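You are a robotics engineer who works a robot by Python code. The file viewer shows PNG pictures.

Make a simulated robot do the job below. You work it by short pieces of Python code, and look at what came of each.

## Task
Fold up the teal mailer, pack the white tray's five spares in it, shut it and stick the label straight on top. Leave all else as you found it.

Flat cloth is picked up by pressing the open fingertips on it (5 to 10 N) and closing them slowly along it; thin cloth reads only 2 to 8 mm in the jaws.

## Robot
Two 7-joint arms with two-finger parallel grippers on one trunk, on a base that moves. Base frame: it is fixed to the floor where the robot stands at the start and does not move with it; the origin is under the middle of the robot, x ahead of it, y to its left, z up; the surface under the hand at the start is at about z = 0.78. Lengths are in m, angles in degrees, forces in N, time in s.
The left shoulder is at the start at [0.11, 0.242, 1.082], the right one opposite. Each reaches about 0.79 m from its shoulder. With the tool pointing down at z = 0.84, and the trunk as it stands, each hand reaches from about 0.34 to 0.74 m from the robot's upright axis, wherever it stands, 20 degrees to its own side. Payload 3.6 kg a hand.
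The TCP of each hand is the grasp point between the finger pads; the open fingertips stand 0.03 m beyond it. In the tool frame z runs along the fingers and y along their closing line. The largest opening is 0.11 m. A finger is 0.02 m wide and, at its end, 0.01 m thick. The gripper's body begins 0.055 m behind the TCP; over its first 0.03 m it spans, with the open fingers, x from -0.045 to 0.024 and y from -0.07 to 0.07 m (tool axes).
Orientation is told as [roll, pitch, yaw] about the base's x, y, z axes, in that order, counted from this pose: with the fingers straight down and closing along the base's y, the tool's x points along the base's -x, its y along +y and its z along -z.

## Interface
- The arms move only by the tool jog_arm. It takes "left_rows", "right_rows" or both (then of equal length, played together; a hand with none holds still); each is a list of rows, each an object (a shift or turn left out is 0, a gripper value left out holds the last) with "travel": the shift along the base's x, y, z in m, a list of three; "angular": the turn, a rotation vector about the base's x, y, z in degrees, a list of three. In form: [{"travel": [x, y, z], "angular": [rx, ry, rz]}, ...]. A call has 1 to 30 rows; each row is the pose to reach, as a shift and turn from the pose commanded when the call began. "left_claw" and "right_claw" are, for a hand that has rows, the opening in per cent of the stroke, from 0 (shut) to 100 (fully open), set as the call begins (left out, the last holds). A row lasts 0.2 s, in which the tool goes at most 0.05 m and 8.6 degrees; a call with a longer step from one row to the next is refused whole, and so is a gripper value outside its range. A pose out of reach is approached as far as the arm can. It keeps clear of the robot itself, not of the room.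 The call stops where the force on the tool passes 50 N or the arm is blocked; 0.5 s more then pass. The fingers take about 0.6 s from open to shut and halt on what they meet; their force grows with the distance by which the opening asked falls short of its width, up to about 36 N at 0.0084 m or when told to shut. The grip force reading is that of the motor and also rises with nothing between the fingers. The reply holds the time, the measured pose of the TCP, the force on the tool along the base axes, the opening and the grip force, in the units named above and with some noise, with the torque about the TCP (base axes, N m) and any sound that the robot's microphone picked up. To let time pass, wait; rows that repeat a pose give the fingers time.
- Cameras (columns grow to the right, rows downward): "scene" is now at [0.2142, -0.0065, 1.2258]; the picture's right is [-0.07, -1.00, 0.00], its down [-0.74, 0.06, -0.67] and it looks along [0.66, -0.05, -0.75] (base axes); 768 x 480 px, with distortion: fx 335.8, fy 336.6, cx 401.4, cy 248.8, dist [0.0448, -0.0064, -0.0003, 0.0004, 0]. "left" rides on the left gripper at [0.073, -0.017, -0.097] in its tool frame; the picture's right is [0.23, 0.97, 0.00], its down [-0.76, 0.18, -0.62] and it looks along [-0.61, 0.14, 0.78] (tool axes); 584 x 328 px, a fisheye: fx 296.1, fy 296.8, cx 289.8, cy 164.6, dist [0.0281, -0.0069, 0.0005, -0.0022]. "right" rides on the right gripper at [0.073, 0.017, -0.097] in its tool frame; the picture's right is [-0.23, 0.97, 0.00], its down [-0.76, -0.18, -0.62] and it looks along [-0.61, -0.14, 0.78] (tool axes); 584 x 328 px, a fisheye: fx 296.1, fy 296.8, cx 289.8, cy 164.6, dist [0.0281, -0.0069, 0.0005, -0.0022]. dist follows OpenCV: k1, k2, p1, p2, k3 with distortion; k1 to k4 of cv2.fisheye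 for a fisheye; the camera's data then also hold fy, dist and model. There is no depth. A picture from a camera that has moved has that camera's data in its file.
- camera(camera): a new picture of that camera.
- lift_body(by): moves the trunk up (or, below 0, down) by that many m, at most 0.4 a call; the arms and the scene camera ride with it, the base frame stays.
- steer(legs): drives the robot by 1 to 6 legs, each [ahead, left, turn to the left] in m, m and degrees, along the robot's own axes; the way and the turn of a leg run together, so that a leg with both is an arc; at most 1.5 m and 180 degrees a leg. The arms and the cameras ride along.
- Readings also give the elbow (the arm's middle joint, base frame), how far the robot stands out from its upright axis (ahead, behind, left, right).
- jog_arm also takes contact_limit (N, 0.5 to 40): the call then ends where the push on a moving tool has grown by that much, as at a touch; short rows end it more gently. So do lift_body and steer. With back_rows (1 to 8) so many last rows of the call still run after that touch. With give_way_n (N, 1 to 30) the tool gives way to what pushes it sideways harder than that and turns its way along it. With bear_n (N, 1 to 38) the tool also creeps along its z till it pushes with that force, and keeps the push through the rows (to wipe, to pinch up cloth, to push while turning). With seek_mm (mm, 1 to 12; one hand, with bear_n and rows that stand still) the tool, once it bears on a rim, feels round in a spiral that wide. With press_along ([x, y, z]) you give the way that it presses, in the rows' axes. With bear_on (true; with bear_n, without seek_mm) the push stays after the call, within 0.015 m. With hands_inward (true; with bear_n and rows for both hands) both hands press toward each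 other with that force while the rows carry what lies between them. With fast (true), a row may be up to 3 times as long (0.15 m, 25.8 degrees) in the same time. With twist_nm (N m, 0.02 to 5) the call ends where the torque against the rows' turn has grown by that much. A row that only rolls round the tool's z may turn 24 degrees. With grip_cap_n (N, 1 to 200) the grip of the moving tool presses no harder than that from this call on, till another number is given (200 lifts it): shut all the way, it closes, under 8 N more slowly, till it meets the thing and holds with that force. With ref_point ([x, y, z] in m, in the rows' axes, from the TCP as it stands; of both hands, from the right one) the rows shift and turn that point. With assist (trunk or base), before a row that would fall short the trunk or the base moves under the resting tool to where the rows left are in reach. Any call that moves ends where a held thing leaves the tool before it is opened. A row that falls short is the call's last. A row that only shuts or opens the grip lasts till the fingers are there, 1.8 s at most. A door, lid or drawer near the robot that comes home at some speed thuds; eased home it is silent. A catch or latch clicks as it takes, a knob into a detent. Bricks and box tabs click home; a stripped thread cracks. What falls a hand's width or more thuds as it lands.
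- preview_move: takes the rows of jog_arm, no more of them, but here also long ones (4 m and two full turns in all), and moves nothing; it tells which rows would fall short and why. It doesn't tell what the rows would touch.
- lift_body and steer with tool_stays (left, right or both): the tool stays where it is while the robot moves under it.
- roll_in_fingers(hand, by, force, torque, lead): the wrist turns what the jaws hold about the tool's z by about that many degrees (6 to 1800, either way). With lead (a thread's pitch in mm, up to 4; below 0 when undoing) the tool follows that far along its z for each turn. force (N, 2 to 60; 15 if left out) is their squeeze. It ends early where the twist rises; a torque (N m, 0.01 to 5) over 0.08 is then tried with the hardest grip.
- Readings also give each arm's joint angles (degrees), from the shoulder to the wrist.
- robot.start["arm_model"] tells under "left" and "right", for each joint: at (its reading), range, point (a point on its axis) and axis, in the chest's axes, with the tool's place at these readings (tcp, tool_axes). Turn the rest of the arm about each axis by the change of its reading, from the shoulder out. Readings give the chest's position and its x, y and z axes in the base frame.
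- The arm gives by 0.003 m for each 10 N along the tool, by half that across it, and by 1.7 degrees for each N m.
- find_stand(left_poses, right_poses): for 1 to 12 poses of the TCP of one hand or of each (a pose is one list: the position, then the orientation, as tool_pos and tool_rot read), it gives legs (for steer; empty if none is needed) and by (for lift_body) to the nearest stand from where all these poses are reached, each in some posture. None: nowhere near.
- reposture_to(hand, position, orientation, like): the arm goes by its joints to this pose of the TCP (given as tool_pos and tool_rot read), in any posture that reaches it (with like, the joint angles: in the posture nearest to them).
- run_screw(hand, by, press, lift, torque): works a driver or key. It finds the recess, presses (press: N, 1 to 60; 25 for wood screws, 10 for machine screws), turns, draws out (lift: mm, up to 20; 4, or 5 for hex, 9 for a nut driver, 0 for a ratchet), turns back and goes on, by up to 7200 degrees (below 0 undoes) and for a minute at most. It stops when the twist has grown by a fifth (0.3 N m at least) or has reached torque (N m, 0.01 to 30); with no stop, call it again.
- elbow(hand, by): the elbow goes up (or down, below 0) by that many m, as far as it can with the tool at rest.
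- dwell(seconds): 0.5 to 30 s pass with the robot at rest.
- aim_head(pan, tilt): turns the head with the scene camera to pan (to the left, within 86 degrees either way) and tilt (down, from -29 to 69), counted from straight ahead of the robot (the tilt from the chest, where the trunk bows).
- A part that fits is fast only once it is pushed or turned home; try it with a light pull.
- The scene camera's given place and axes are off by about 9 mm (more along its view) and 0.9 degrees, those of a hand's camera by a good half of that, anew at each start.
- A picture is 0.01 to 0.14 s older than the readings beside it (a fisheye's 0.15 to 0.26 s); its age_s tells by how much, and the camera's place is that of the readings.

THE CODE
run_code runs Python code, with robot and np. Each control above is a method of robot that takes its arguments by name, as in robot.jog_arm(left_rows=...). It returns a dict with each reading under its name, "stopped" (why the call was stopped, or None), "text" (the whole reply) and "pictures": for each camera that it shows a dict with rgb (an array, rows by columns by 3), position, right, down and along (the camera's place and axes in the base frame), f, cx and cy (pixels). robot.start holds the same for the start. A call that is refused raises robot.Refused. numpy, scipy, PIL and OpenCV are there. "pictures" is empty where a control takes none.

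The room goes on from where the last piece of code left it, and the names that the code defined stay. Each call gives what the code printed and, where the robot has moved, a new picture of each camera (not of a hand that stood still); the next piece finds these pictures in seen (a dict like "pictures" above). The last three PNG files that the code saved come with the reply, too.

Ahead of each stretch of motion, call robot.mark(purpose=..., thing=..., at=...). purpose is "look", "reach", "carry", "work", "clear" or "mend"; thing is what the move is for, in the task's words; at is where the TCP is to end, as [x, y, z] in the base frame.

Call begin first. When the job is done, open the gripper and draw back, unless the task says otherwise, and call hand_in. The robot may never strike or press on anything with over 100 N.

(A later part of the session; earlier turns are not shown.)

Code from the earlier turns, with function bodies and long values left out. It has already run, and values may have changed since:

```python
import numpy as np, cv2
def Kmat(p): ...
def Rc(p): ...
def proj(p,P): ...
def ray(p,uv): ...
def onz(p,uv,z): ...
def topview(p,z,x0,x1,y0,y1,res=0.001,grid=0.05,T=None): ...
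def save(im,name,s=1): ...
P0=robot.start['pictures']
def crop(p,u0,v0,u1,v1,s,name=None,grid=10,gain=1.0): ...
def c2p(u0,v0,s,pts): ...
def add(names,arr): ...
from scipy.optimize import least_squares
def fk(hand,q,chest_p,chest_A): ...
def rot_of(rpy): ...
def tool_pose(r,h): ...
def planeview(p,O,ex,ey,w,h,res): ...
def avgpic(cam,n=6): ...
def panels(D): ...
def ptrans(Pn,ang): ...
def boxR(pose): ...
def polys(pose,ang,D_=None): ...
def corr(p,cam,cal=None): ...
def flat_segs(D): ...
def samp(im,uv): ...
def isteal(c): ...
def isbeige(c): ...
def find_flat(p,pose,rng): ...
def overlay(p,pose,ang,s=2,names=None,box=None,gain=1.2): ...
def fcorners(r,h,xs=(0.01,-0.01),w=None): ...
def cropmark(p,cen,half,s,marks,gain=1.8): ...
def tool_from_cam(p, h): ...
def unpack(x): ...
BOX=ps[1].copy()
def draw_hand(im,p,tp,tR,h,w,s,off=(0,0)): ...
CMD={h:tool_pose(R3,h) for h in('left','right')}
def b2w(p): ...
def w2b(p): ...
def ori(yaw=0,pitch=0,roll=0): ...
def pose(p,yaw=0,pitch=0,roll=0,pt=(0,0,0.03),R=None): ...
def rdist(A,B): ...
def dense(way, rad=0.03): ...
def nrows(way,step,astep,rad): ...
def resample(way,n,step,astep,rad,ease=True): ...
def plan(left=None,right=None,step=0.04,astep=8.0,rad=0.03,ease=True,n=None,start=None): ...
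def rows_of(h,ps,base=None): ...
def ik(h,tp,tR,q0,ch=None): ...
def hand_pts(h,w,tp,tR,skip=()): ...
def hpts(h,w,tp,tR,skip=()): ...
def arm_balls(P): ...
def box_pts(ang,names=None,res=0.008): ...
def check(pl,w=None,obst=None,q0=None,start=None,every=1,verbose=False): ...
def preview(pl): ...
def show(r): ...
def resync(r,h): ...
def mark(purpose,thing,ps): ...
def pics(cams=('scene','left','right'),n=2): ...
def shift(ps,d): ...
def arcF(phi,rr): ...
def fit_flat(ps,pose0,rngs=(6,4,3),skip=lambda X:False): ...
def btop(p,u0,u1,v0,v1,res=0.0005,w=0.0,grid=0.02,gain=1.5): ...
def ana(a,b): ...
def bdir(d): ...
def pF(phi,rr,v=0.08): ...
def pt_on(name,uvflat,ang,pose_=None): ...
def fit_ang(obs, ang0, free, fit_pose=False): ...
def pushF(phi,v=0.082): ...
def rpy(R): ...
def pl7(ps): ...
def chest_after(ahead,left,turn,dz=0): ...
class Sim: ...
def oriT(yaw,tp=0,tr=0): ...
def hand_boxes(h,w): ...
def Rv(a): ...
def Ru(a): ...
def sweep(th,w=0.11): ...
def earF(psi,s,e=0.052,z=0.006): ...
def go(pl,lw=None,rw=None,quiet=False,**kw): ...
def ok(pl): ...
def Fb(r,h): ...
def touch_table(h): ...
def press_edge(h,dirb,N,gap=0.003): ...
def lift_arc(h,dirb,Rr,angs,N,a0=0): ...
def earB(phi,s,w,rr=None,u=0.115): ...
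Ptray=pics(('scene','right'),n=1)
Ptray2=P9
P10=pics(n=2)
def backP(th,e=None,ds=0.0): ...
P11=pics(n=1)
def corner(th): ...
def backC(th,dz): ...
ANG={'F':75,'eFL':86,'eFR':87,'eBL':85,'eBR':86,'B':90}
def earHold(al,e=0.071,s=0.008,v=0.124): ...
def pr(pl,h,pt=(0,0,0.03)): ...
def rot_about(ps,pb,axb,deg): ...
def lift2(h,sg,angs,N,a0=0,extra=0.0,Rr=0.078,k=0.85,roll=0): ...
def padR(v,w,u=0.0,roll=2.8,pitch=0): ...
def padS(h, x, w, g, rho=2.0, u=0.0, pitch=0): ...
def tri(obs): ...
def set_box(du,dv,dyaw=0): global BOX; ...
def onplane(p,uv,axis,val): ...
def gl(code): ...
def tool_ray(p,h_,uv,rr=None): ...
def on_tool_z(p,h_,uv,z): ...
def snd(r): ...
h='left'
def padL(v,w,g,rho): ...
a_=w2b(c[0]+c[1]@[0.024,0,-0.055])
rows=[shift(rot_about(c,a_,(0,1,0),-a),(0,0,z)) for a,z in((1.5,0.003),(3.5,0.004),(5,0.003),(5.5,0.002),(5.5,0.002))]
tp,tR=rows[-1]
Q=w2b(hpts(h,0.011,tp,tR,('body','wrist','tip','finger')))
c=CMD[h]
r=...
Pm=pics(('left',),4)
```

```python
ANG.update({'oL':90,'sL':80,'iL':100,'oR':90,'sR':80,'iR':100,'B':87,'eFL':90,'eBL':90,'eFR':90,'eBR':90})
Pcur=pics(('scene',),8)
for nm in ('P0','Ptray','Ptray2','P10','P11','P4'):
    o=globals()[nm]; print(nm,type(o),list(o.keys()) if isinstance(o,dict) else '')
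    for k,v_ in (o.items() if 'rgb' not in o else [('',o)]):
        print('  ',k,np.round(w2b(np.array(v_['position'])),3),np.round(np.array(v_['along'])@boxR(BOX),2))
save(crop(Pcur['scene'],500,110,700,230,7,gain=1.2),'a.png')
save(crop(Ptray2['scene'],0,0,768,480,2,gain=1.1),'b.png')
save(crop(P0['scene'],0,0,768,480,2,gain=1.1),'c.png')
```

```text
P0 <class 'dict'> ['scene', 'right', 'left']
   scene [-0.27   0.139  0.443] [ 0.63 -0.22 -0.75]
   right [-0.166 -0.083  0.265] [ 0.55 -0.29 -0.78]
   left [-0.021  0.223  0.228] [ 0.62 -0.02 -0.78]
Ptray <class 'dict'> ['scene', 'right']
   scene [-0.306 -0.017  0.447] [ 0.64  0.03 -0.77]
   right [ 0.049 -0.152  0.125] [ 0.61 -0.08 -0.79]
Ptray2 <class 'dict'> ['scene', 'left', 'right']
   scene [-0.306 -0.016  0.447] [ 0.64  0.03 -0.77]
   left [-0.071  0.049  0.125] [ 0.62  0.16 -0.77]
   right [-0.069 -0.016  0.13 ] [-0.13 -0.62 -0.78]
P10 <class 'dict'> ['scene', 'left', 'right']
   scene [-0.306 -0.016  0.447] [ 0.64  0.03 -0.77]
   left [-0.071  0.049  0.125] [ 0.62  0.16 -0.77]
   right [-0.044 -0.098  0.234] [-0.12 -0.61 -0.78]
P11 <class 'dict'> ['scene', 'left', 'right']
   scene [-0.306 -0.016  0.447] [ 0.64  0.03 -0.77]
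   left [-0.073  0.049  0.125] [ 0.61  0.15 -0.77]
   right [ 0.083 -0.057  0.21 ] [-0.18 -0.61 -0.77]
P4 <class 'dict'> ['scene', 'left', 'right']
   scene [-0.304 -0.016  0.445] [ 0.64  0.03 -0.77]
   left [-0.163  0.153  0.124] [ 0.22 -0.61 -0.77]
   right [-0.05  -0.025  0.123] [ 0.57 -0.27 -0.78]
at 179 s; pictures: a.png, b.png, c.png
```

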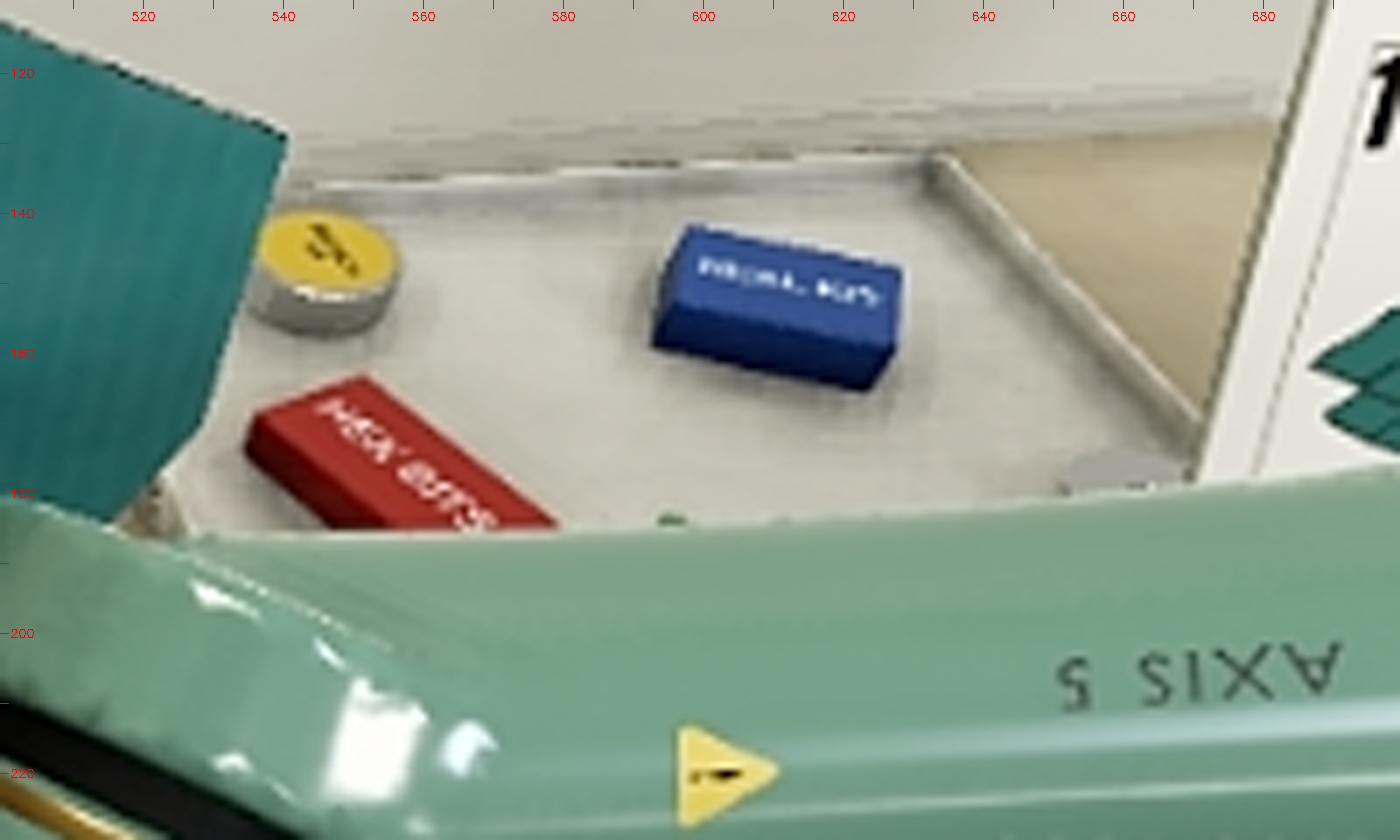

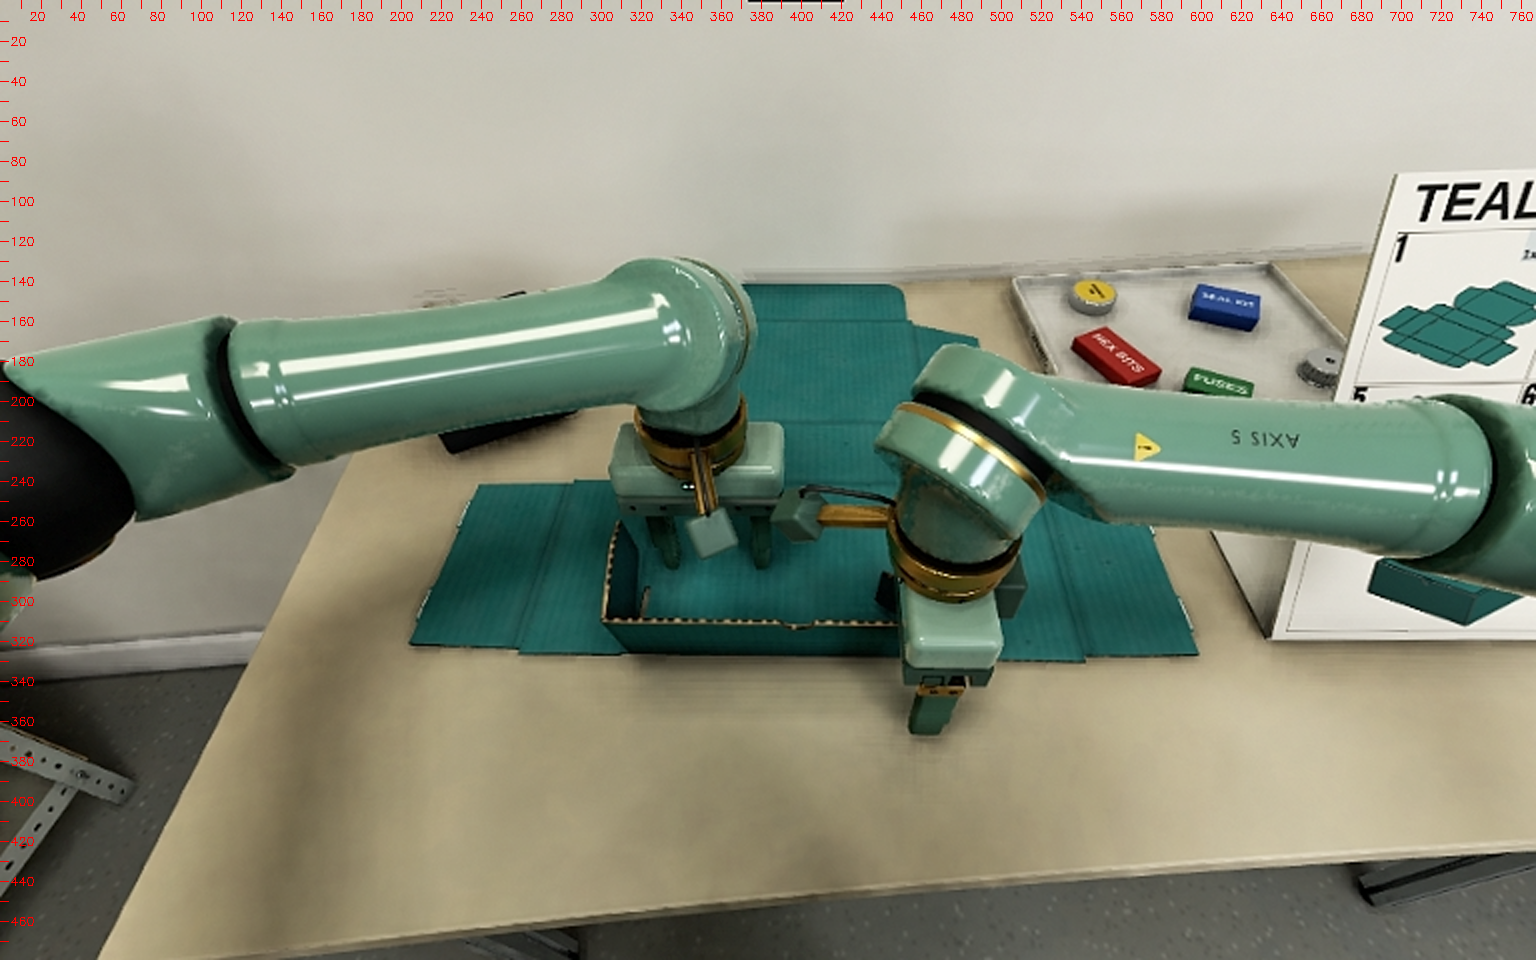

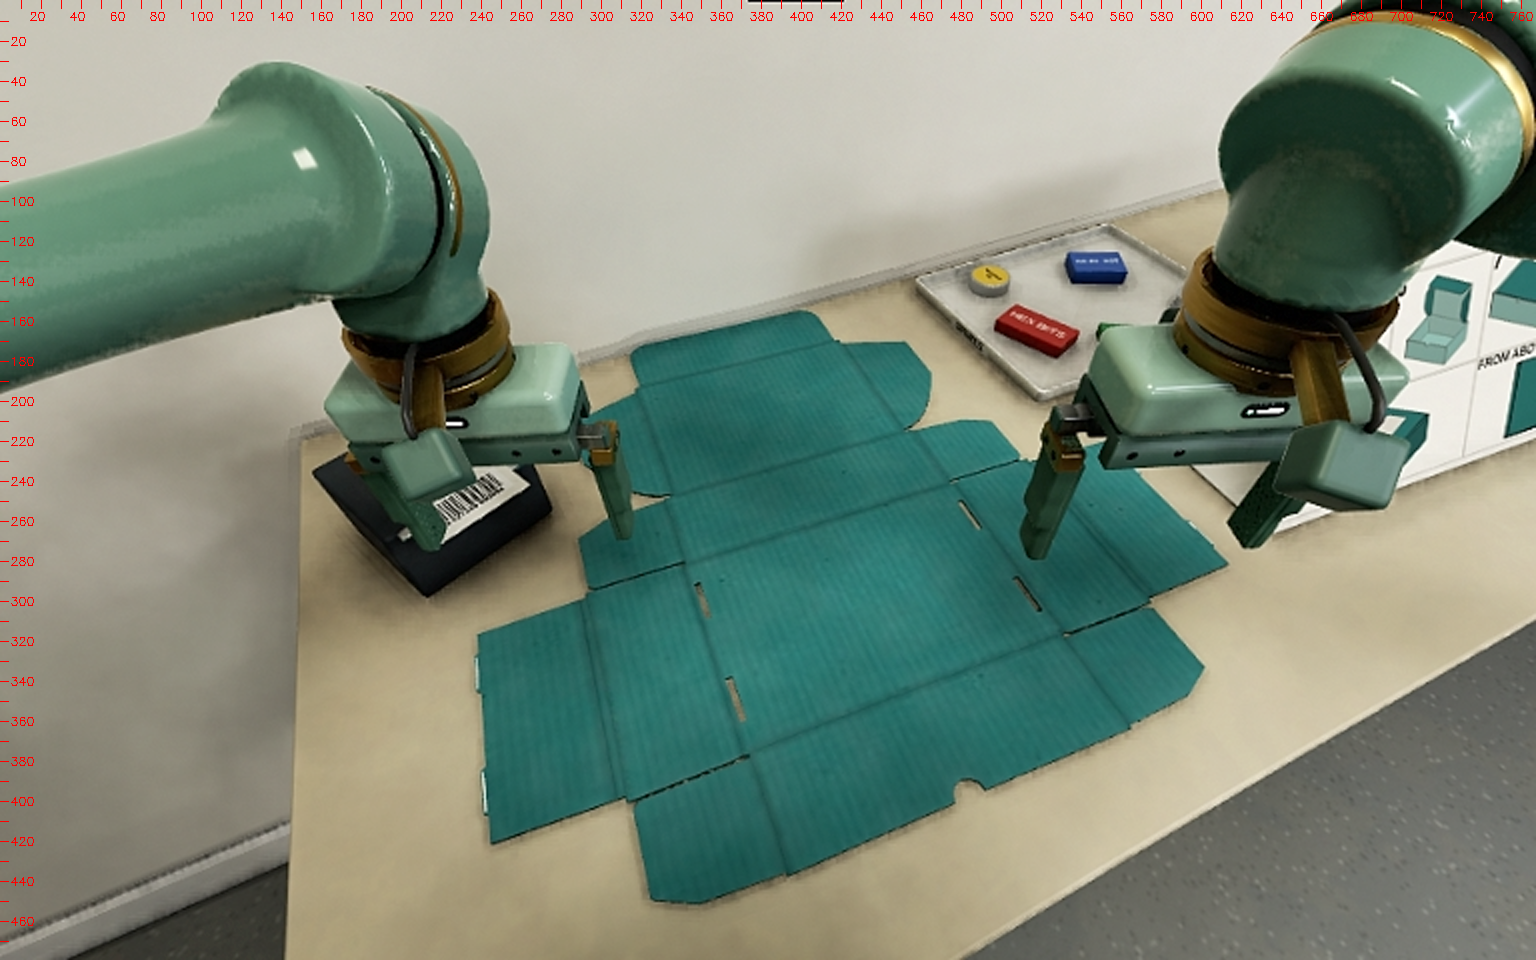

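```python
save(crop(Ptray2['scene'],495,120,685,215,8,gain=1.2),'a.png')
save(crop(P10['right'],0,0,584,328,3,gain=1.2),'b.png')
save(crop(P11['right'],0,0,584,328,3,gain=1.2),'c.png')
```

```text
at 179 s; pictures: a.png, b.png, c.png
```

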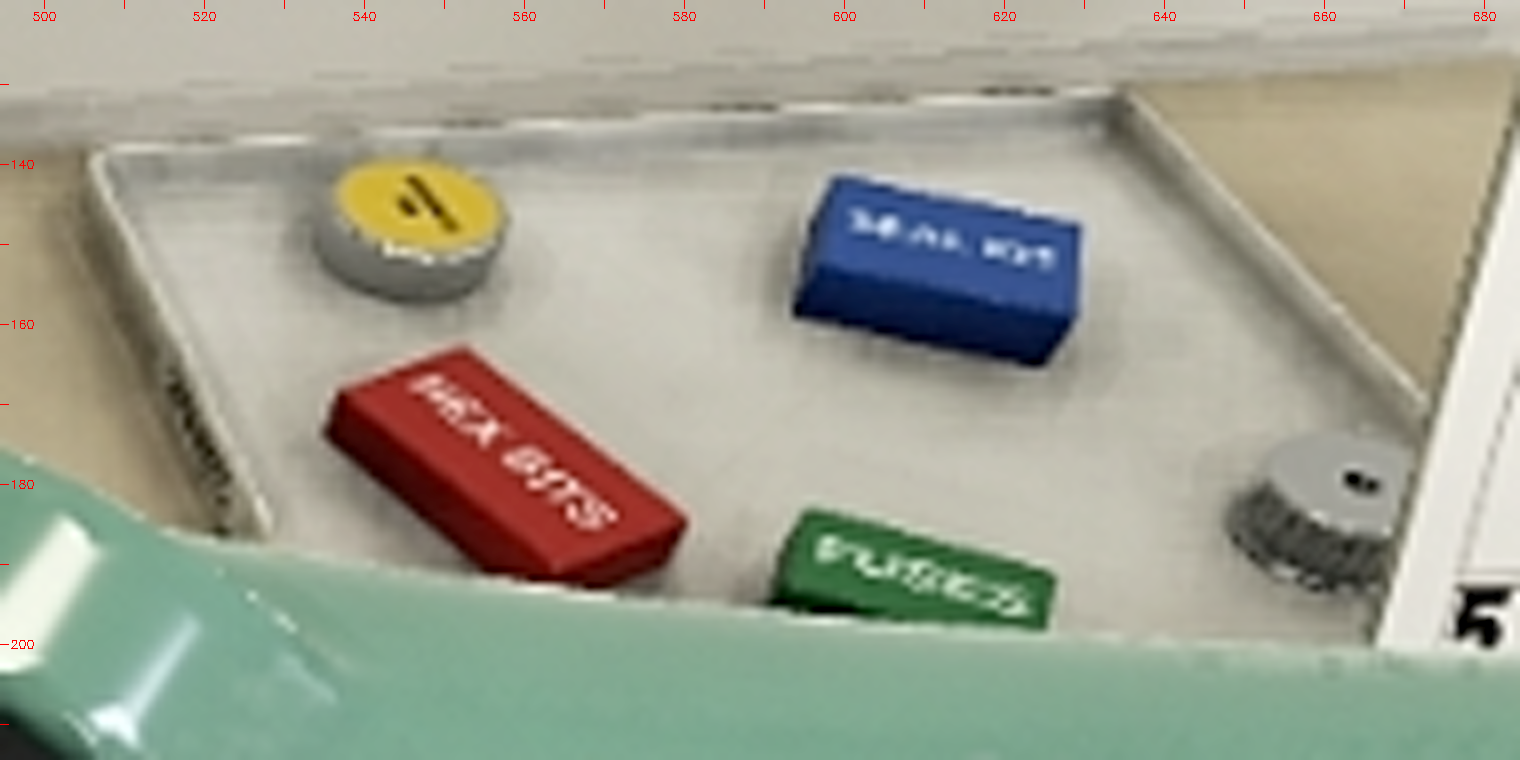

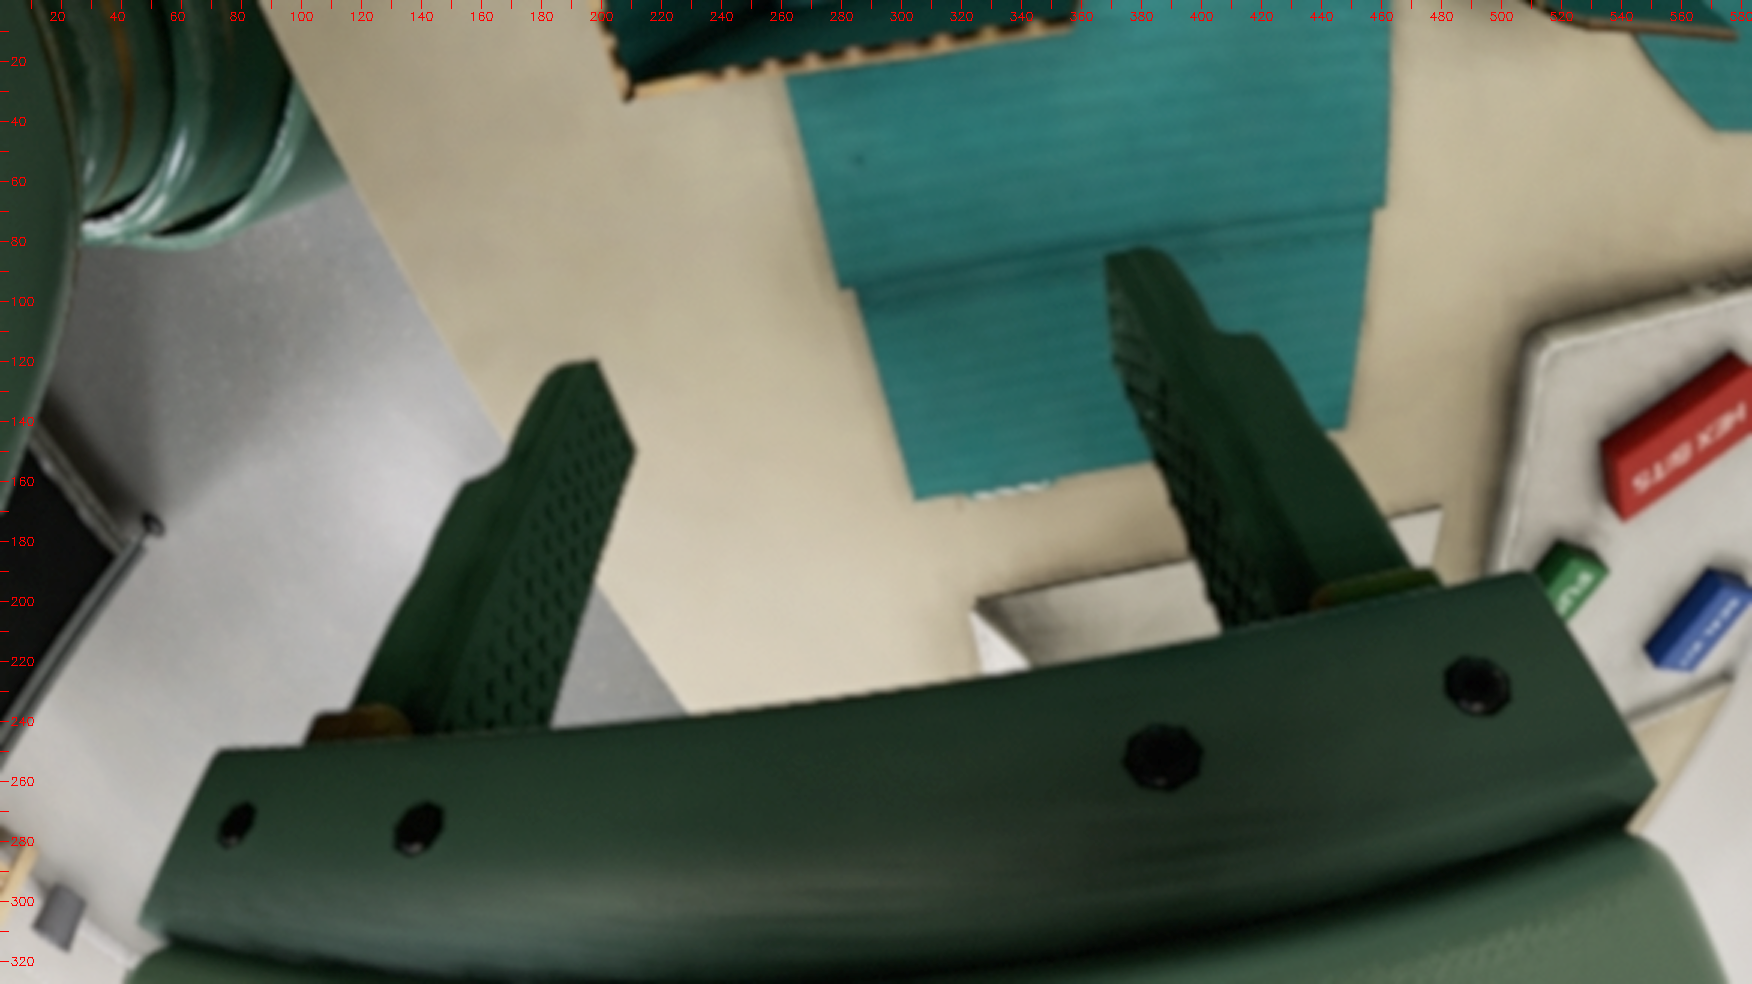

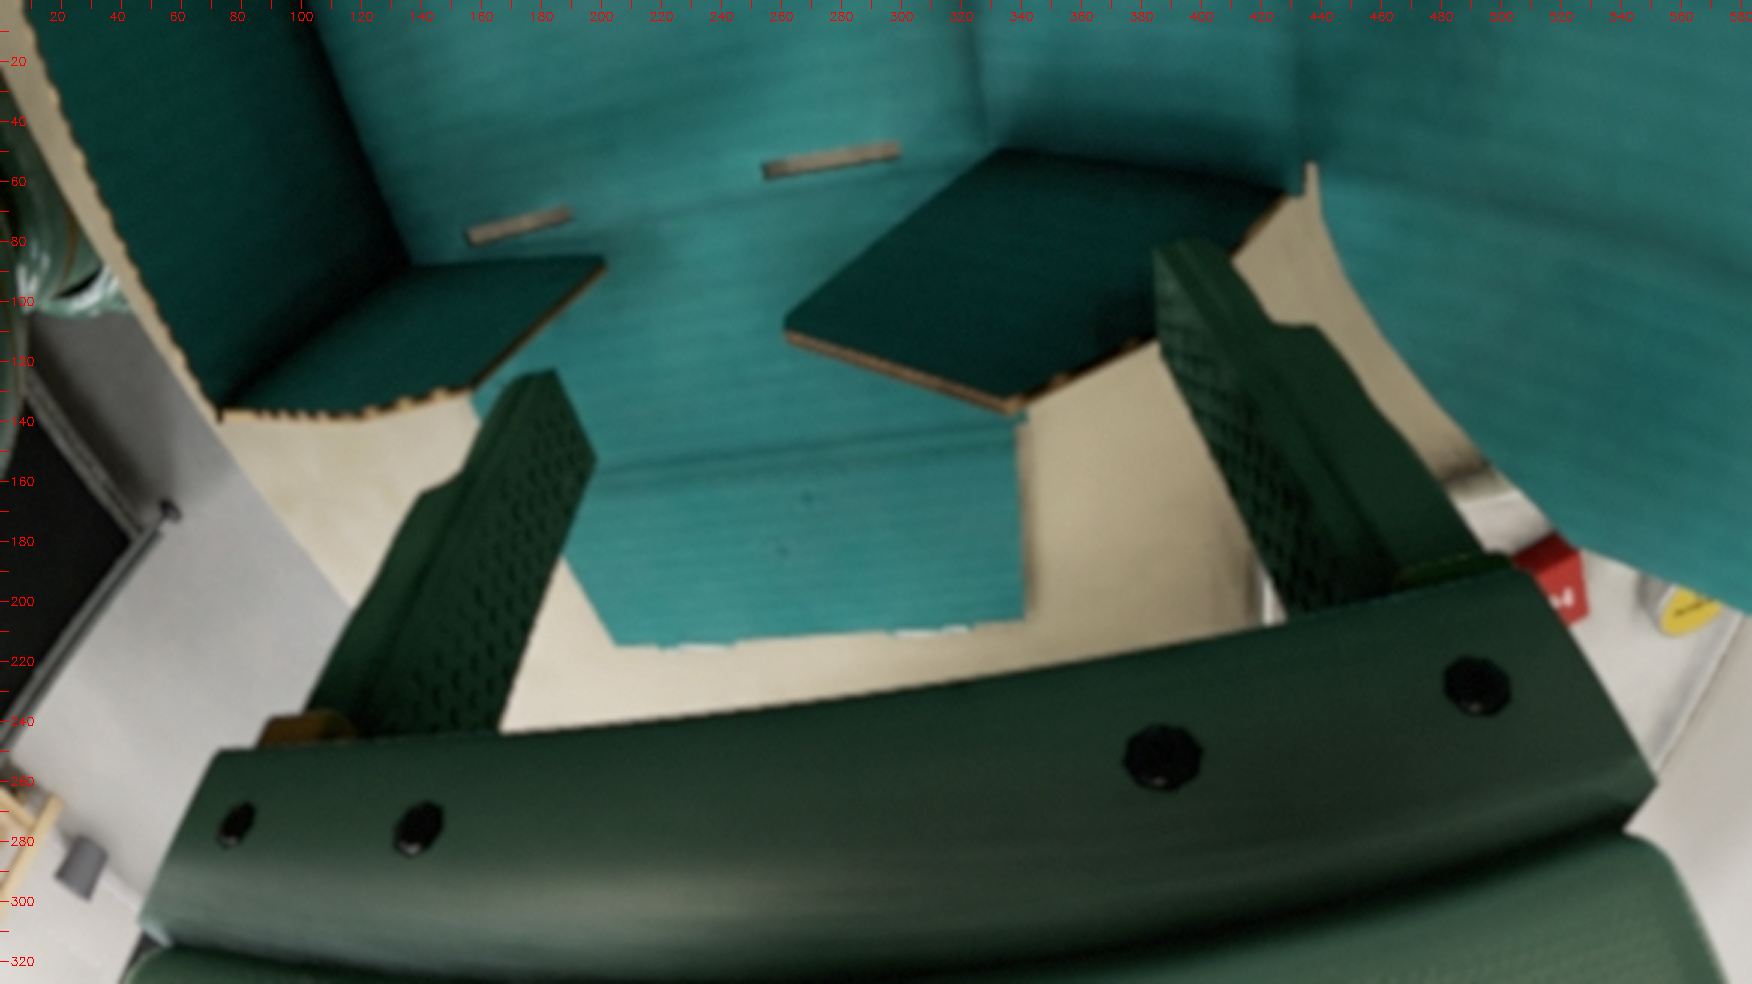

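```python
save(crop(P0['right'],0,0,584,328,3,gain=1.2),'a.png')
save(crop(P11['scene'],495,120,685,230,8,gain=1.2),'b.png')
save(crop(Ptray['right'],0,0,584,328,3,gain=1.2),'c.png')
```

```text
at 179 s; pictures: a.png, b.png, c.png
```

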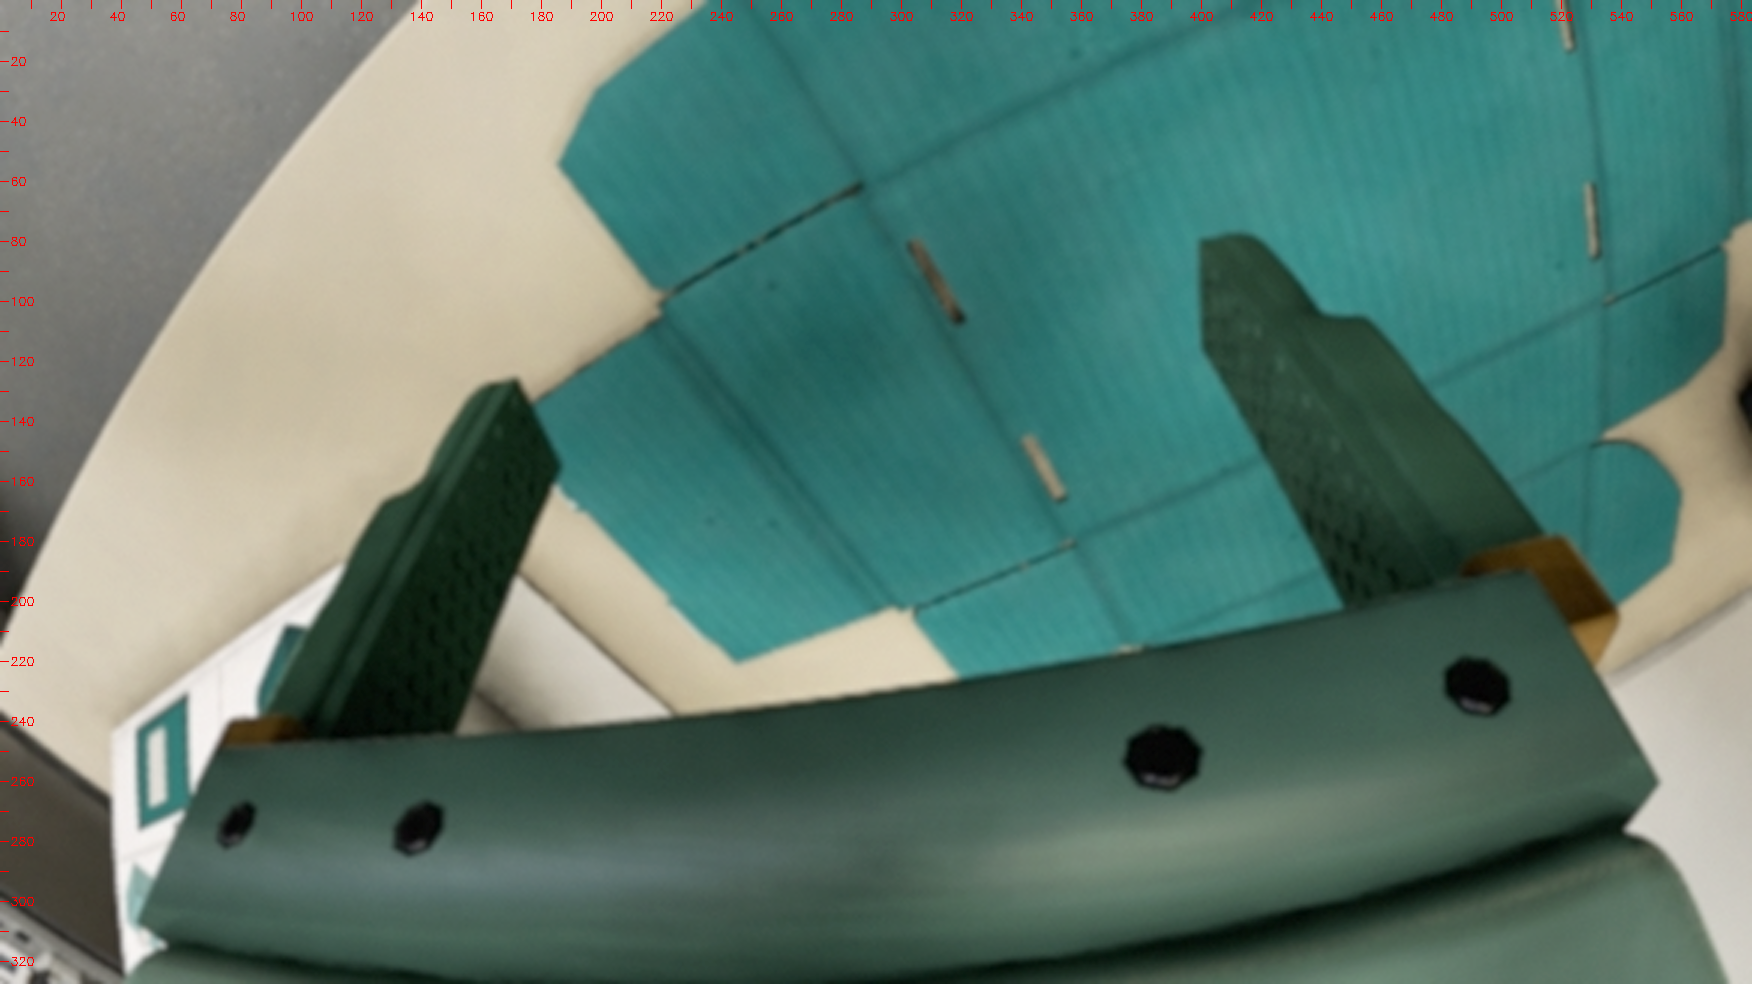

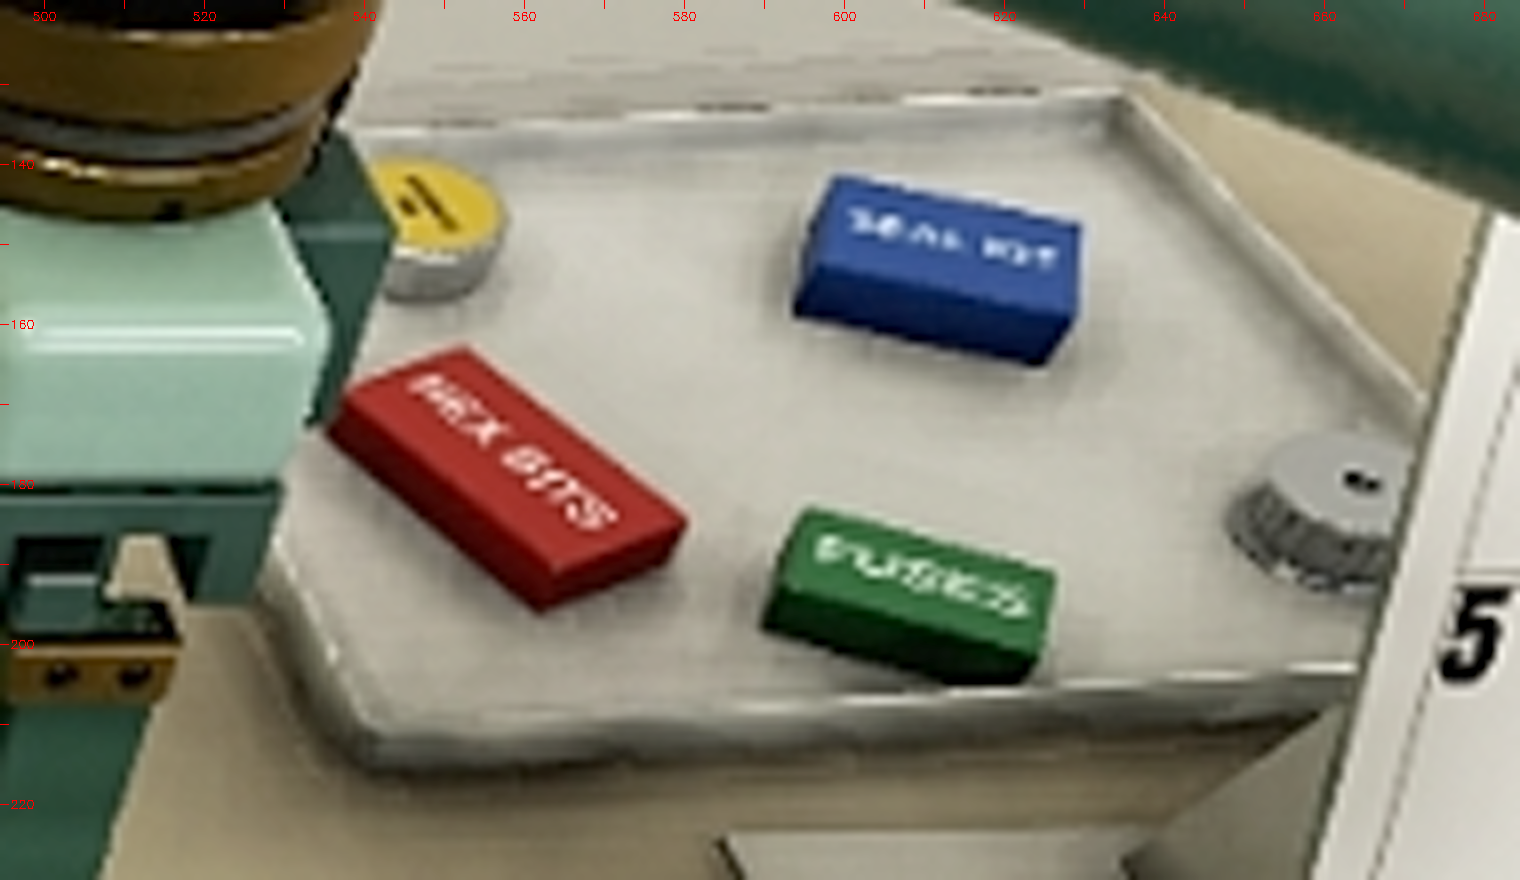

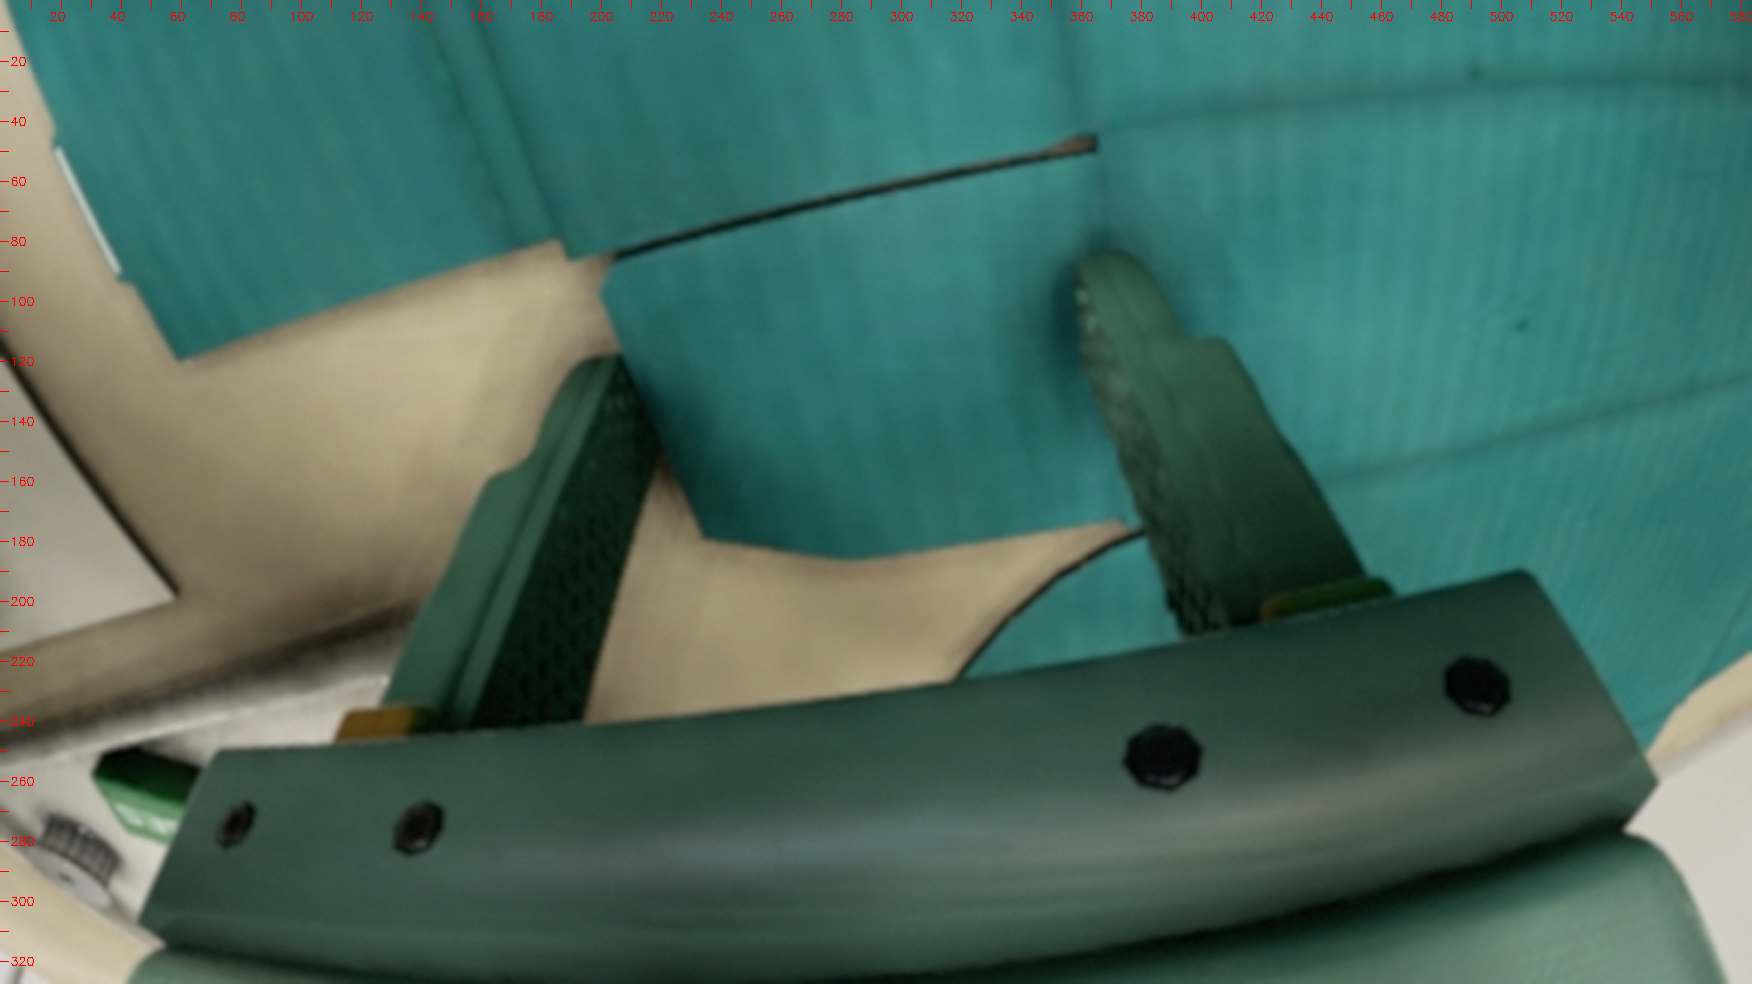

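```python
WF=0.0005
def cub(x,wf=None):
    u,v,yaw,L,W,H=x; wf=WF if wf is None else wf; c_,s_=np.cos(np.radians(yaw)),np.sin(np.radians(yaw))
    return np.array([[u+a*L/2*c_-b*W/2*s_,v+a*L/2*s_+b*W/2*c_,wf+t*H] for t in(1,0) for a,b in((1,1),(1,-1),(-1,-1),(-1,1))])
cp=lambda x,y:(495+x/8-0.5,120+y/8-0.5)
# L axis points to far-left end: corner order (a,b): 0 (+,+) 1 (+,-) 2 (-,-) 3 (-,+); b=+ is left of the axis
obsC={'red':[(0,cp(343,393)),(1,cp(464,346)),(2,cp(687,520)),(3,cp(553,577)),(4,cp(325,430)),(7,cp(540,612))],
 'green':[(0,cp(775,582)),(1,cp(807,508)),(2,cp(1056,571)),(3,cp(1040,645)),(4,cp(761,627))],
 'blue':[(0,cp(806,267)),(1,cp(836,176)),(2,cp(1082,224)),(3,cp(1066,316)),(4,cp(793,315)),(7,cp(1045,367))]}
SP={}; p=P11['scene']
for nm,x0 in(('red',(0.24,-0.33,20,0.08,0.035,0.015)),('green',(0.2,-0.42,60,0.05,0.025,0.02)),('blue',(0.33,-0.47,60,0.06,0.04,0.02))):
    so=least_squares(lambda x:np.concatenate([proj(p,b2w(cub(x)[i]))[0]-uv for i,uv in obsC[nm]]),x0,x_scale=[.01,.01,5,.01,.01,.01]); SP[nm]=so.x; print(nm,so.x.round(4),so.fun.round(1))
def cyl(x,n=40,wf=None):
    u,v,R_,H=x; t=np.linspace(0,2*np.pi,n); wf=WF if wf is None else wf
    return [np.c_[u+R_*np.cos(t),v+R_*np.sin(t),np.full(n,wf+z)] for z in(H,0)]
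def fitcyl(p,x0,tops,bots,cen=None):
    def res(x):
        T,B_=[proj(p,b2w(q_)) for q_ in cyl(x,400)]
        out=[np.linalg.norm(T-np.array(q_),axis=1).min() for q_ in tops]+[np.linalg.norm(B_-np.array(q_),axis=1).min() for q_ in bots]
        if cen is not None: out+=list(2*(proj(p,b2w([x[0],x[1],WF+x[3]]))[0]-cen))
        return out
    so=least_squares(res,x0,x_scale=[.01]*4,diff_step=1e-3); print(so.x.round(4),np.round(so.fun,1)); return so.x
SP['tin']=fitcyl(Ptray2['scene'],(0.35,-0.33,0.023,0.018),[cp(328,200),cp(508,210),cp(415,156),cp(425,260),cp(360,243),cp(485,243)],[cp(425,301),cp(335,272),cp(480,280),cp(312,240)],cp(418,206))
SP['pulley']=fitcyl(p,(0.23,-0.52,0.02,0.022),[cp(1262,470),cp(1340,432),cp(1350,536),cp(1290,512)],[cp(1226,520),cp(1330,590),cp(1262,568)],cp(1360,482))
for nm,uv,pp in(('FL',cp(372,742),p),('BL',cp(98,155),Ptray2['scene']),('BR',cp(1125,92),p),('F',cp(1350,668),p),('R',cp(1420,405),p)):
    print(nm,[onplane(pp,uv,2,w_).round(3) for w_ in(0.012,0.017)])
print('FL bottom',onplane(p,cp(365,768),2,-0.0027).round(3))
def draw_sp(p,box,s,gain=1.2,names=None):
    im=crop(p,*box,s,grid=10,gain=gain); 
    def ln(Q):
        Q=np.vstack([np.linspace(Q[i],Q[i+1],5) for i in range(len(Q)-1)]); uv=proj(p,b2w(Q))
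        if uv.min()>-5000: cv2.polylines(im,[(((uv-box[:2]+.5)*s-.5)*16).astype(np.int32)],False,(255,0,255),1,cv2.LINE_AA,4)
    for nm,x in SP.items():
        if names and nm not in names: continue
        if len(x)==6:
            C=cub(x); ln(C[[0,1,2,3,0]]); ln(C[[4,5,6,7,4]]); [ln(C[[i,i+4]]) for i in range(4)]
        else: [ln(q_) for q_ in cyl(x)]
    return im
save(draw_sp(P11['scene'],(520,125,685,215),9),'a.png'); save(draw_sp(P10['right'],(470,90,584,240),7),'b.png'); save(draw_sp(P0['scene'],(450,105,600,205),9),'c.png')
```

```text
red [ 2.5440e-01 -3.0560e-01  2.7785e+01  7.8300e-02  4.0700e-02  1.2000e-02] [-0.5 -0.1  0.2  0.4  0.1  0.4  0.4 -0.6  0.   0.1 -0.3 -0.2]
green [ 2.08300e-01 -3.87600e-01  6.47506e+01  5.49000e-02  3.05000e-02
  1.41000e-02] [ 1.1 -0.3 -0.5 -0.3 -0.3  0.1  0.1  0.6 -0.4 -0.2]
blue [ 3.43000e-01 -4.40100e-01  6.67918e+01  6.10000e-02  4.70000e-02
  1.41000e-02] [ 0.9 -0.1 -0.4 -0.3 -0.2  0.2  0.5  0.7 -0.4 -0.5 -0.5  0. ]
Traceback (most recent call last):
  File "code120", line 24, in <module>
    SP['tin']=fitcyl(Ptray2['scene'],(0.35,-0.33,0.023,0.018),[cp(328,200),cp(508,210),cp(415,156),cp(425,260),cp(360,243),cp(485,243)],[cp(425,301),cp(335,272),cp(480,280),cp(312,240)],cp(418,206))
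              ~~~~~~^^^^^^^^^^^^^^^^^^^^^^^^^^^^^^^^^^^^^^^^^^^^^^^^^^^^^^^^^^^^^^^^^^^^^^^^^^^^^^^^^^^^^^^^^^^^^^^^^^^^^^^^^^^^^^^^^^^^^^^^^^^^^^^^^^^^^^^^^^^^^^^^^^^^^^^^^^^^^^^^^^^^^^^^^^^^^^^^^^
  File "code120", line 23, in fitcyl
    so=least_squares(res,x0,x_scale=[.01]*4,diff_step=1e-3); print(so.x.round(4),np.round(so.fun,1)); return so.x
  File "code120", line 19, in res
    T,B_=[proj(p,b2w(q_)) for q_ in cyl(x,400)]
                 ~~~^^^^
  File "code13", line 3, in b2w
    def b2w(p): return boxR(BOX)@np.asarray(p,float)+BOX[:3]
                       ~~~~~~~~~^~~~~~~~~~~~~~~~~~~~
ValueError: matmul: Input operand 1 has a mismatch in its core dimension 0, with gufunc signature (n?,k),(k,m?)->(n?,m?) (size 400 is different from 3)
at 179 s; pictures: none, as the robot has not moved
```

```python
def b2w(p): return np.asarray(p,float)@boxR(BOX).T+BOX[:3]
SP['tin']=fitcyl(Ptray2['scene'],(0.36,-0.31,0.023,0.016),[cp(328,200),cp(508,210),cp(415,156),cp(425,260),cp(360,243),cp(485,243)],[cp(425,301),cp(335,272),cp(480,280),cp(312,240)],cp(418,206))
SP['pulley']=fitcyl(p,(0.23,-0.5,0.02,0.02),[cp(1262,470),cp(1340,432),cp(1350,536),cp(1290,512)],[cp(1226,520),cp(1330,590),cp(1262,568)],cp(1360,482))
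for nm,uv,pp in(('FL',cp(372,742),p),('BL',cp(98,155),Ptray2['scene']),('BR',cp(1125,92),p),('F',cp(1350,668),p),('R',cp(1420,405),p)):
    print(nm,[onplane(pp,uv,2,w_).round(3) for w_ in(0.008,0.014)])
print('FL bottom',onplane(p,cp(365,768),2,-0.0027).round(3))
def draw_sp(p,box,s,gain=1.2,names=None):
    im=crop(p,*box,s,grid=10,gain=gain); 
    def ln(Q):
        Q=np.vstack([np.linspace(Q[i],Q[i+1],5) for i in range(len(Q)-1)]); uv=proj(p,b2w(Q))
        if uv.min()>-5000: cv2.polylines(im,[(((uv-box[:2]+.5)*s-.5)*16).astype(np.int32)],False,(255,0,255),1,cv2.LINE_AA,4)
    for nm,x in SP.items():
        if names and nm not in names: continue
        if len(x)==6:
            C=cub(x); ln(C[[0,1,2,3,0]]); ln(C[[4,5,6,7,4]]); [ln(C[[i,i+4]]) for i in range(4)]
        else: [ln(q_) for q_ in cyl(x)]
    return im
save(draw_sp(P11['scene'],(520,125,685,215),9),'a.png'); save(draw_sp(P10['right'],(470,90,584,240),6),'b.png'); save(draw_sp(P0['scene'],(450,105,600,205),9),'c.png')
```

```text
[ 0.3615 -0.3067  0.0239  0.0132] [ 0.1  0.1  0.3  0.4  0.6  0.6  0.3  0.1  0.3  0.  -0.3  0. ]
[ 0.2416 -0.4993  0.021   0.0162] [ 0.1  0.1  0.3  0.7  0.5  0.1  0.3 -0.1  0.5]
FL [array([ 0.155, -0.252,  0.008]), array([ 0.149, -0.249,  0.014])]
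BL [array([ 0.394, -0.227,  0.008]), array([ 0.385, -0.224,  0.014])]
BR [array([ 0.429, -0.521,  0.008]), array([ 0.419, -0.514,  0.014])]
F [array([ 0.186, -0.478,  0.008]), array([ 0.179, -0.472,  0.014])]
R [array([ 0.284, -0.537,  0.008]), array([ 0.276, -0.53 ,  0.014])]
FL bottom [ 0.158 -0.254 -0.003]
at 179 s; pictures: a.png, b.png, c.png
```

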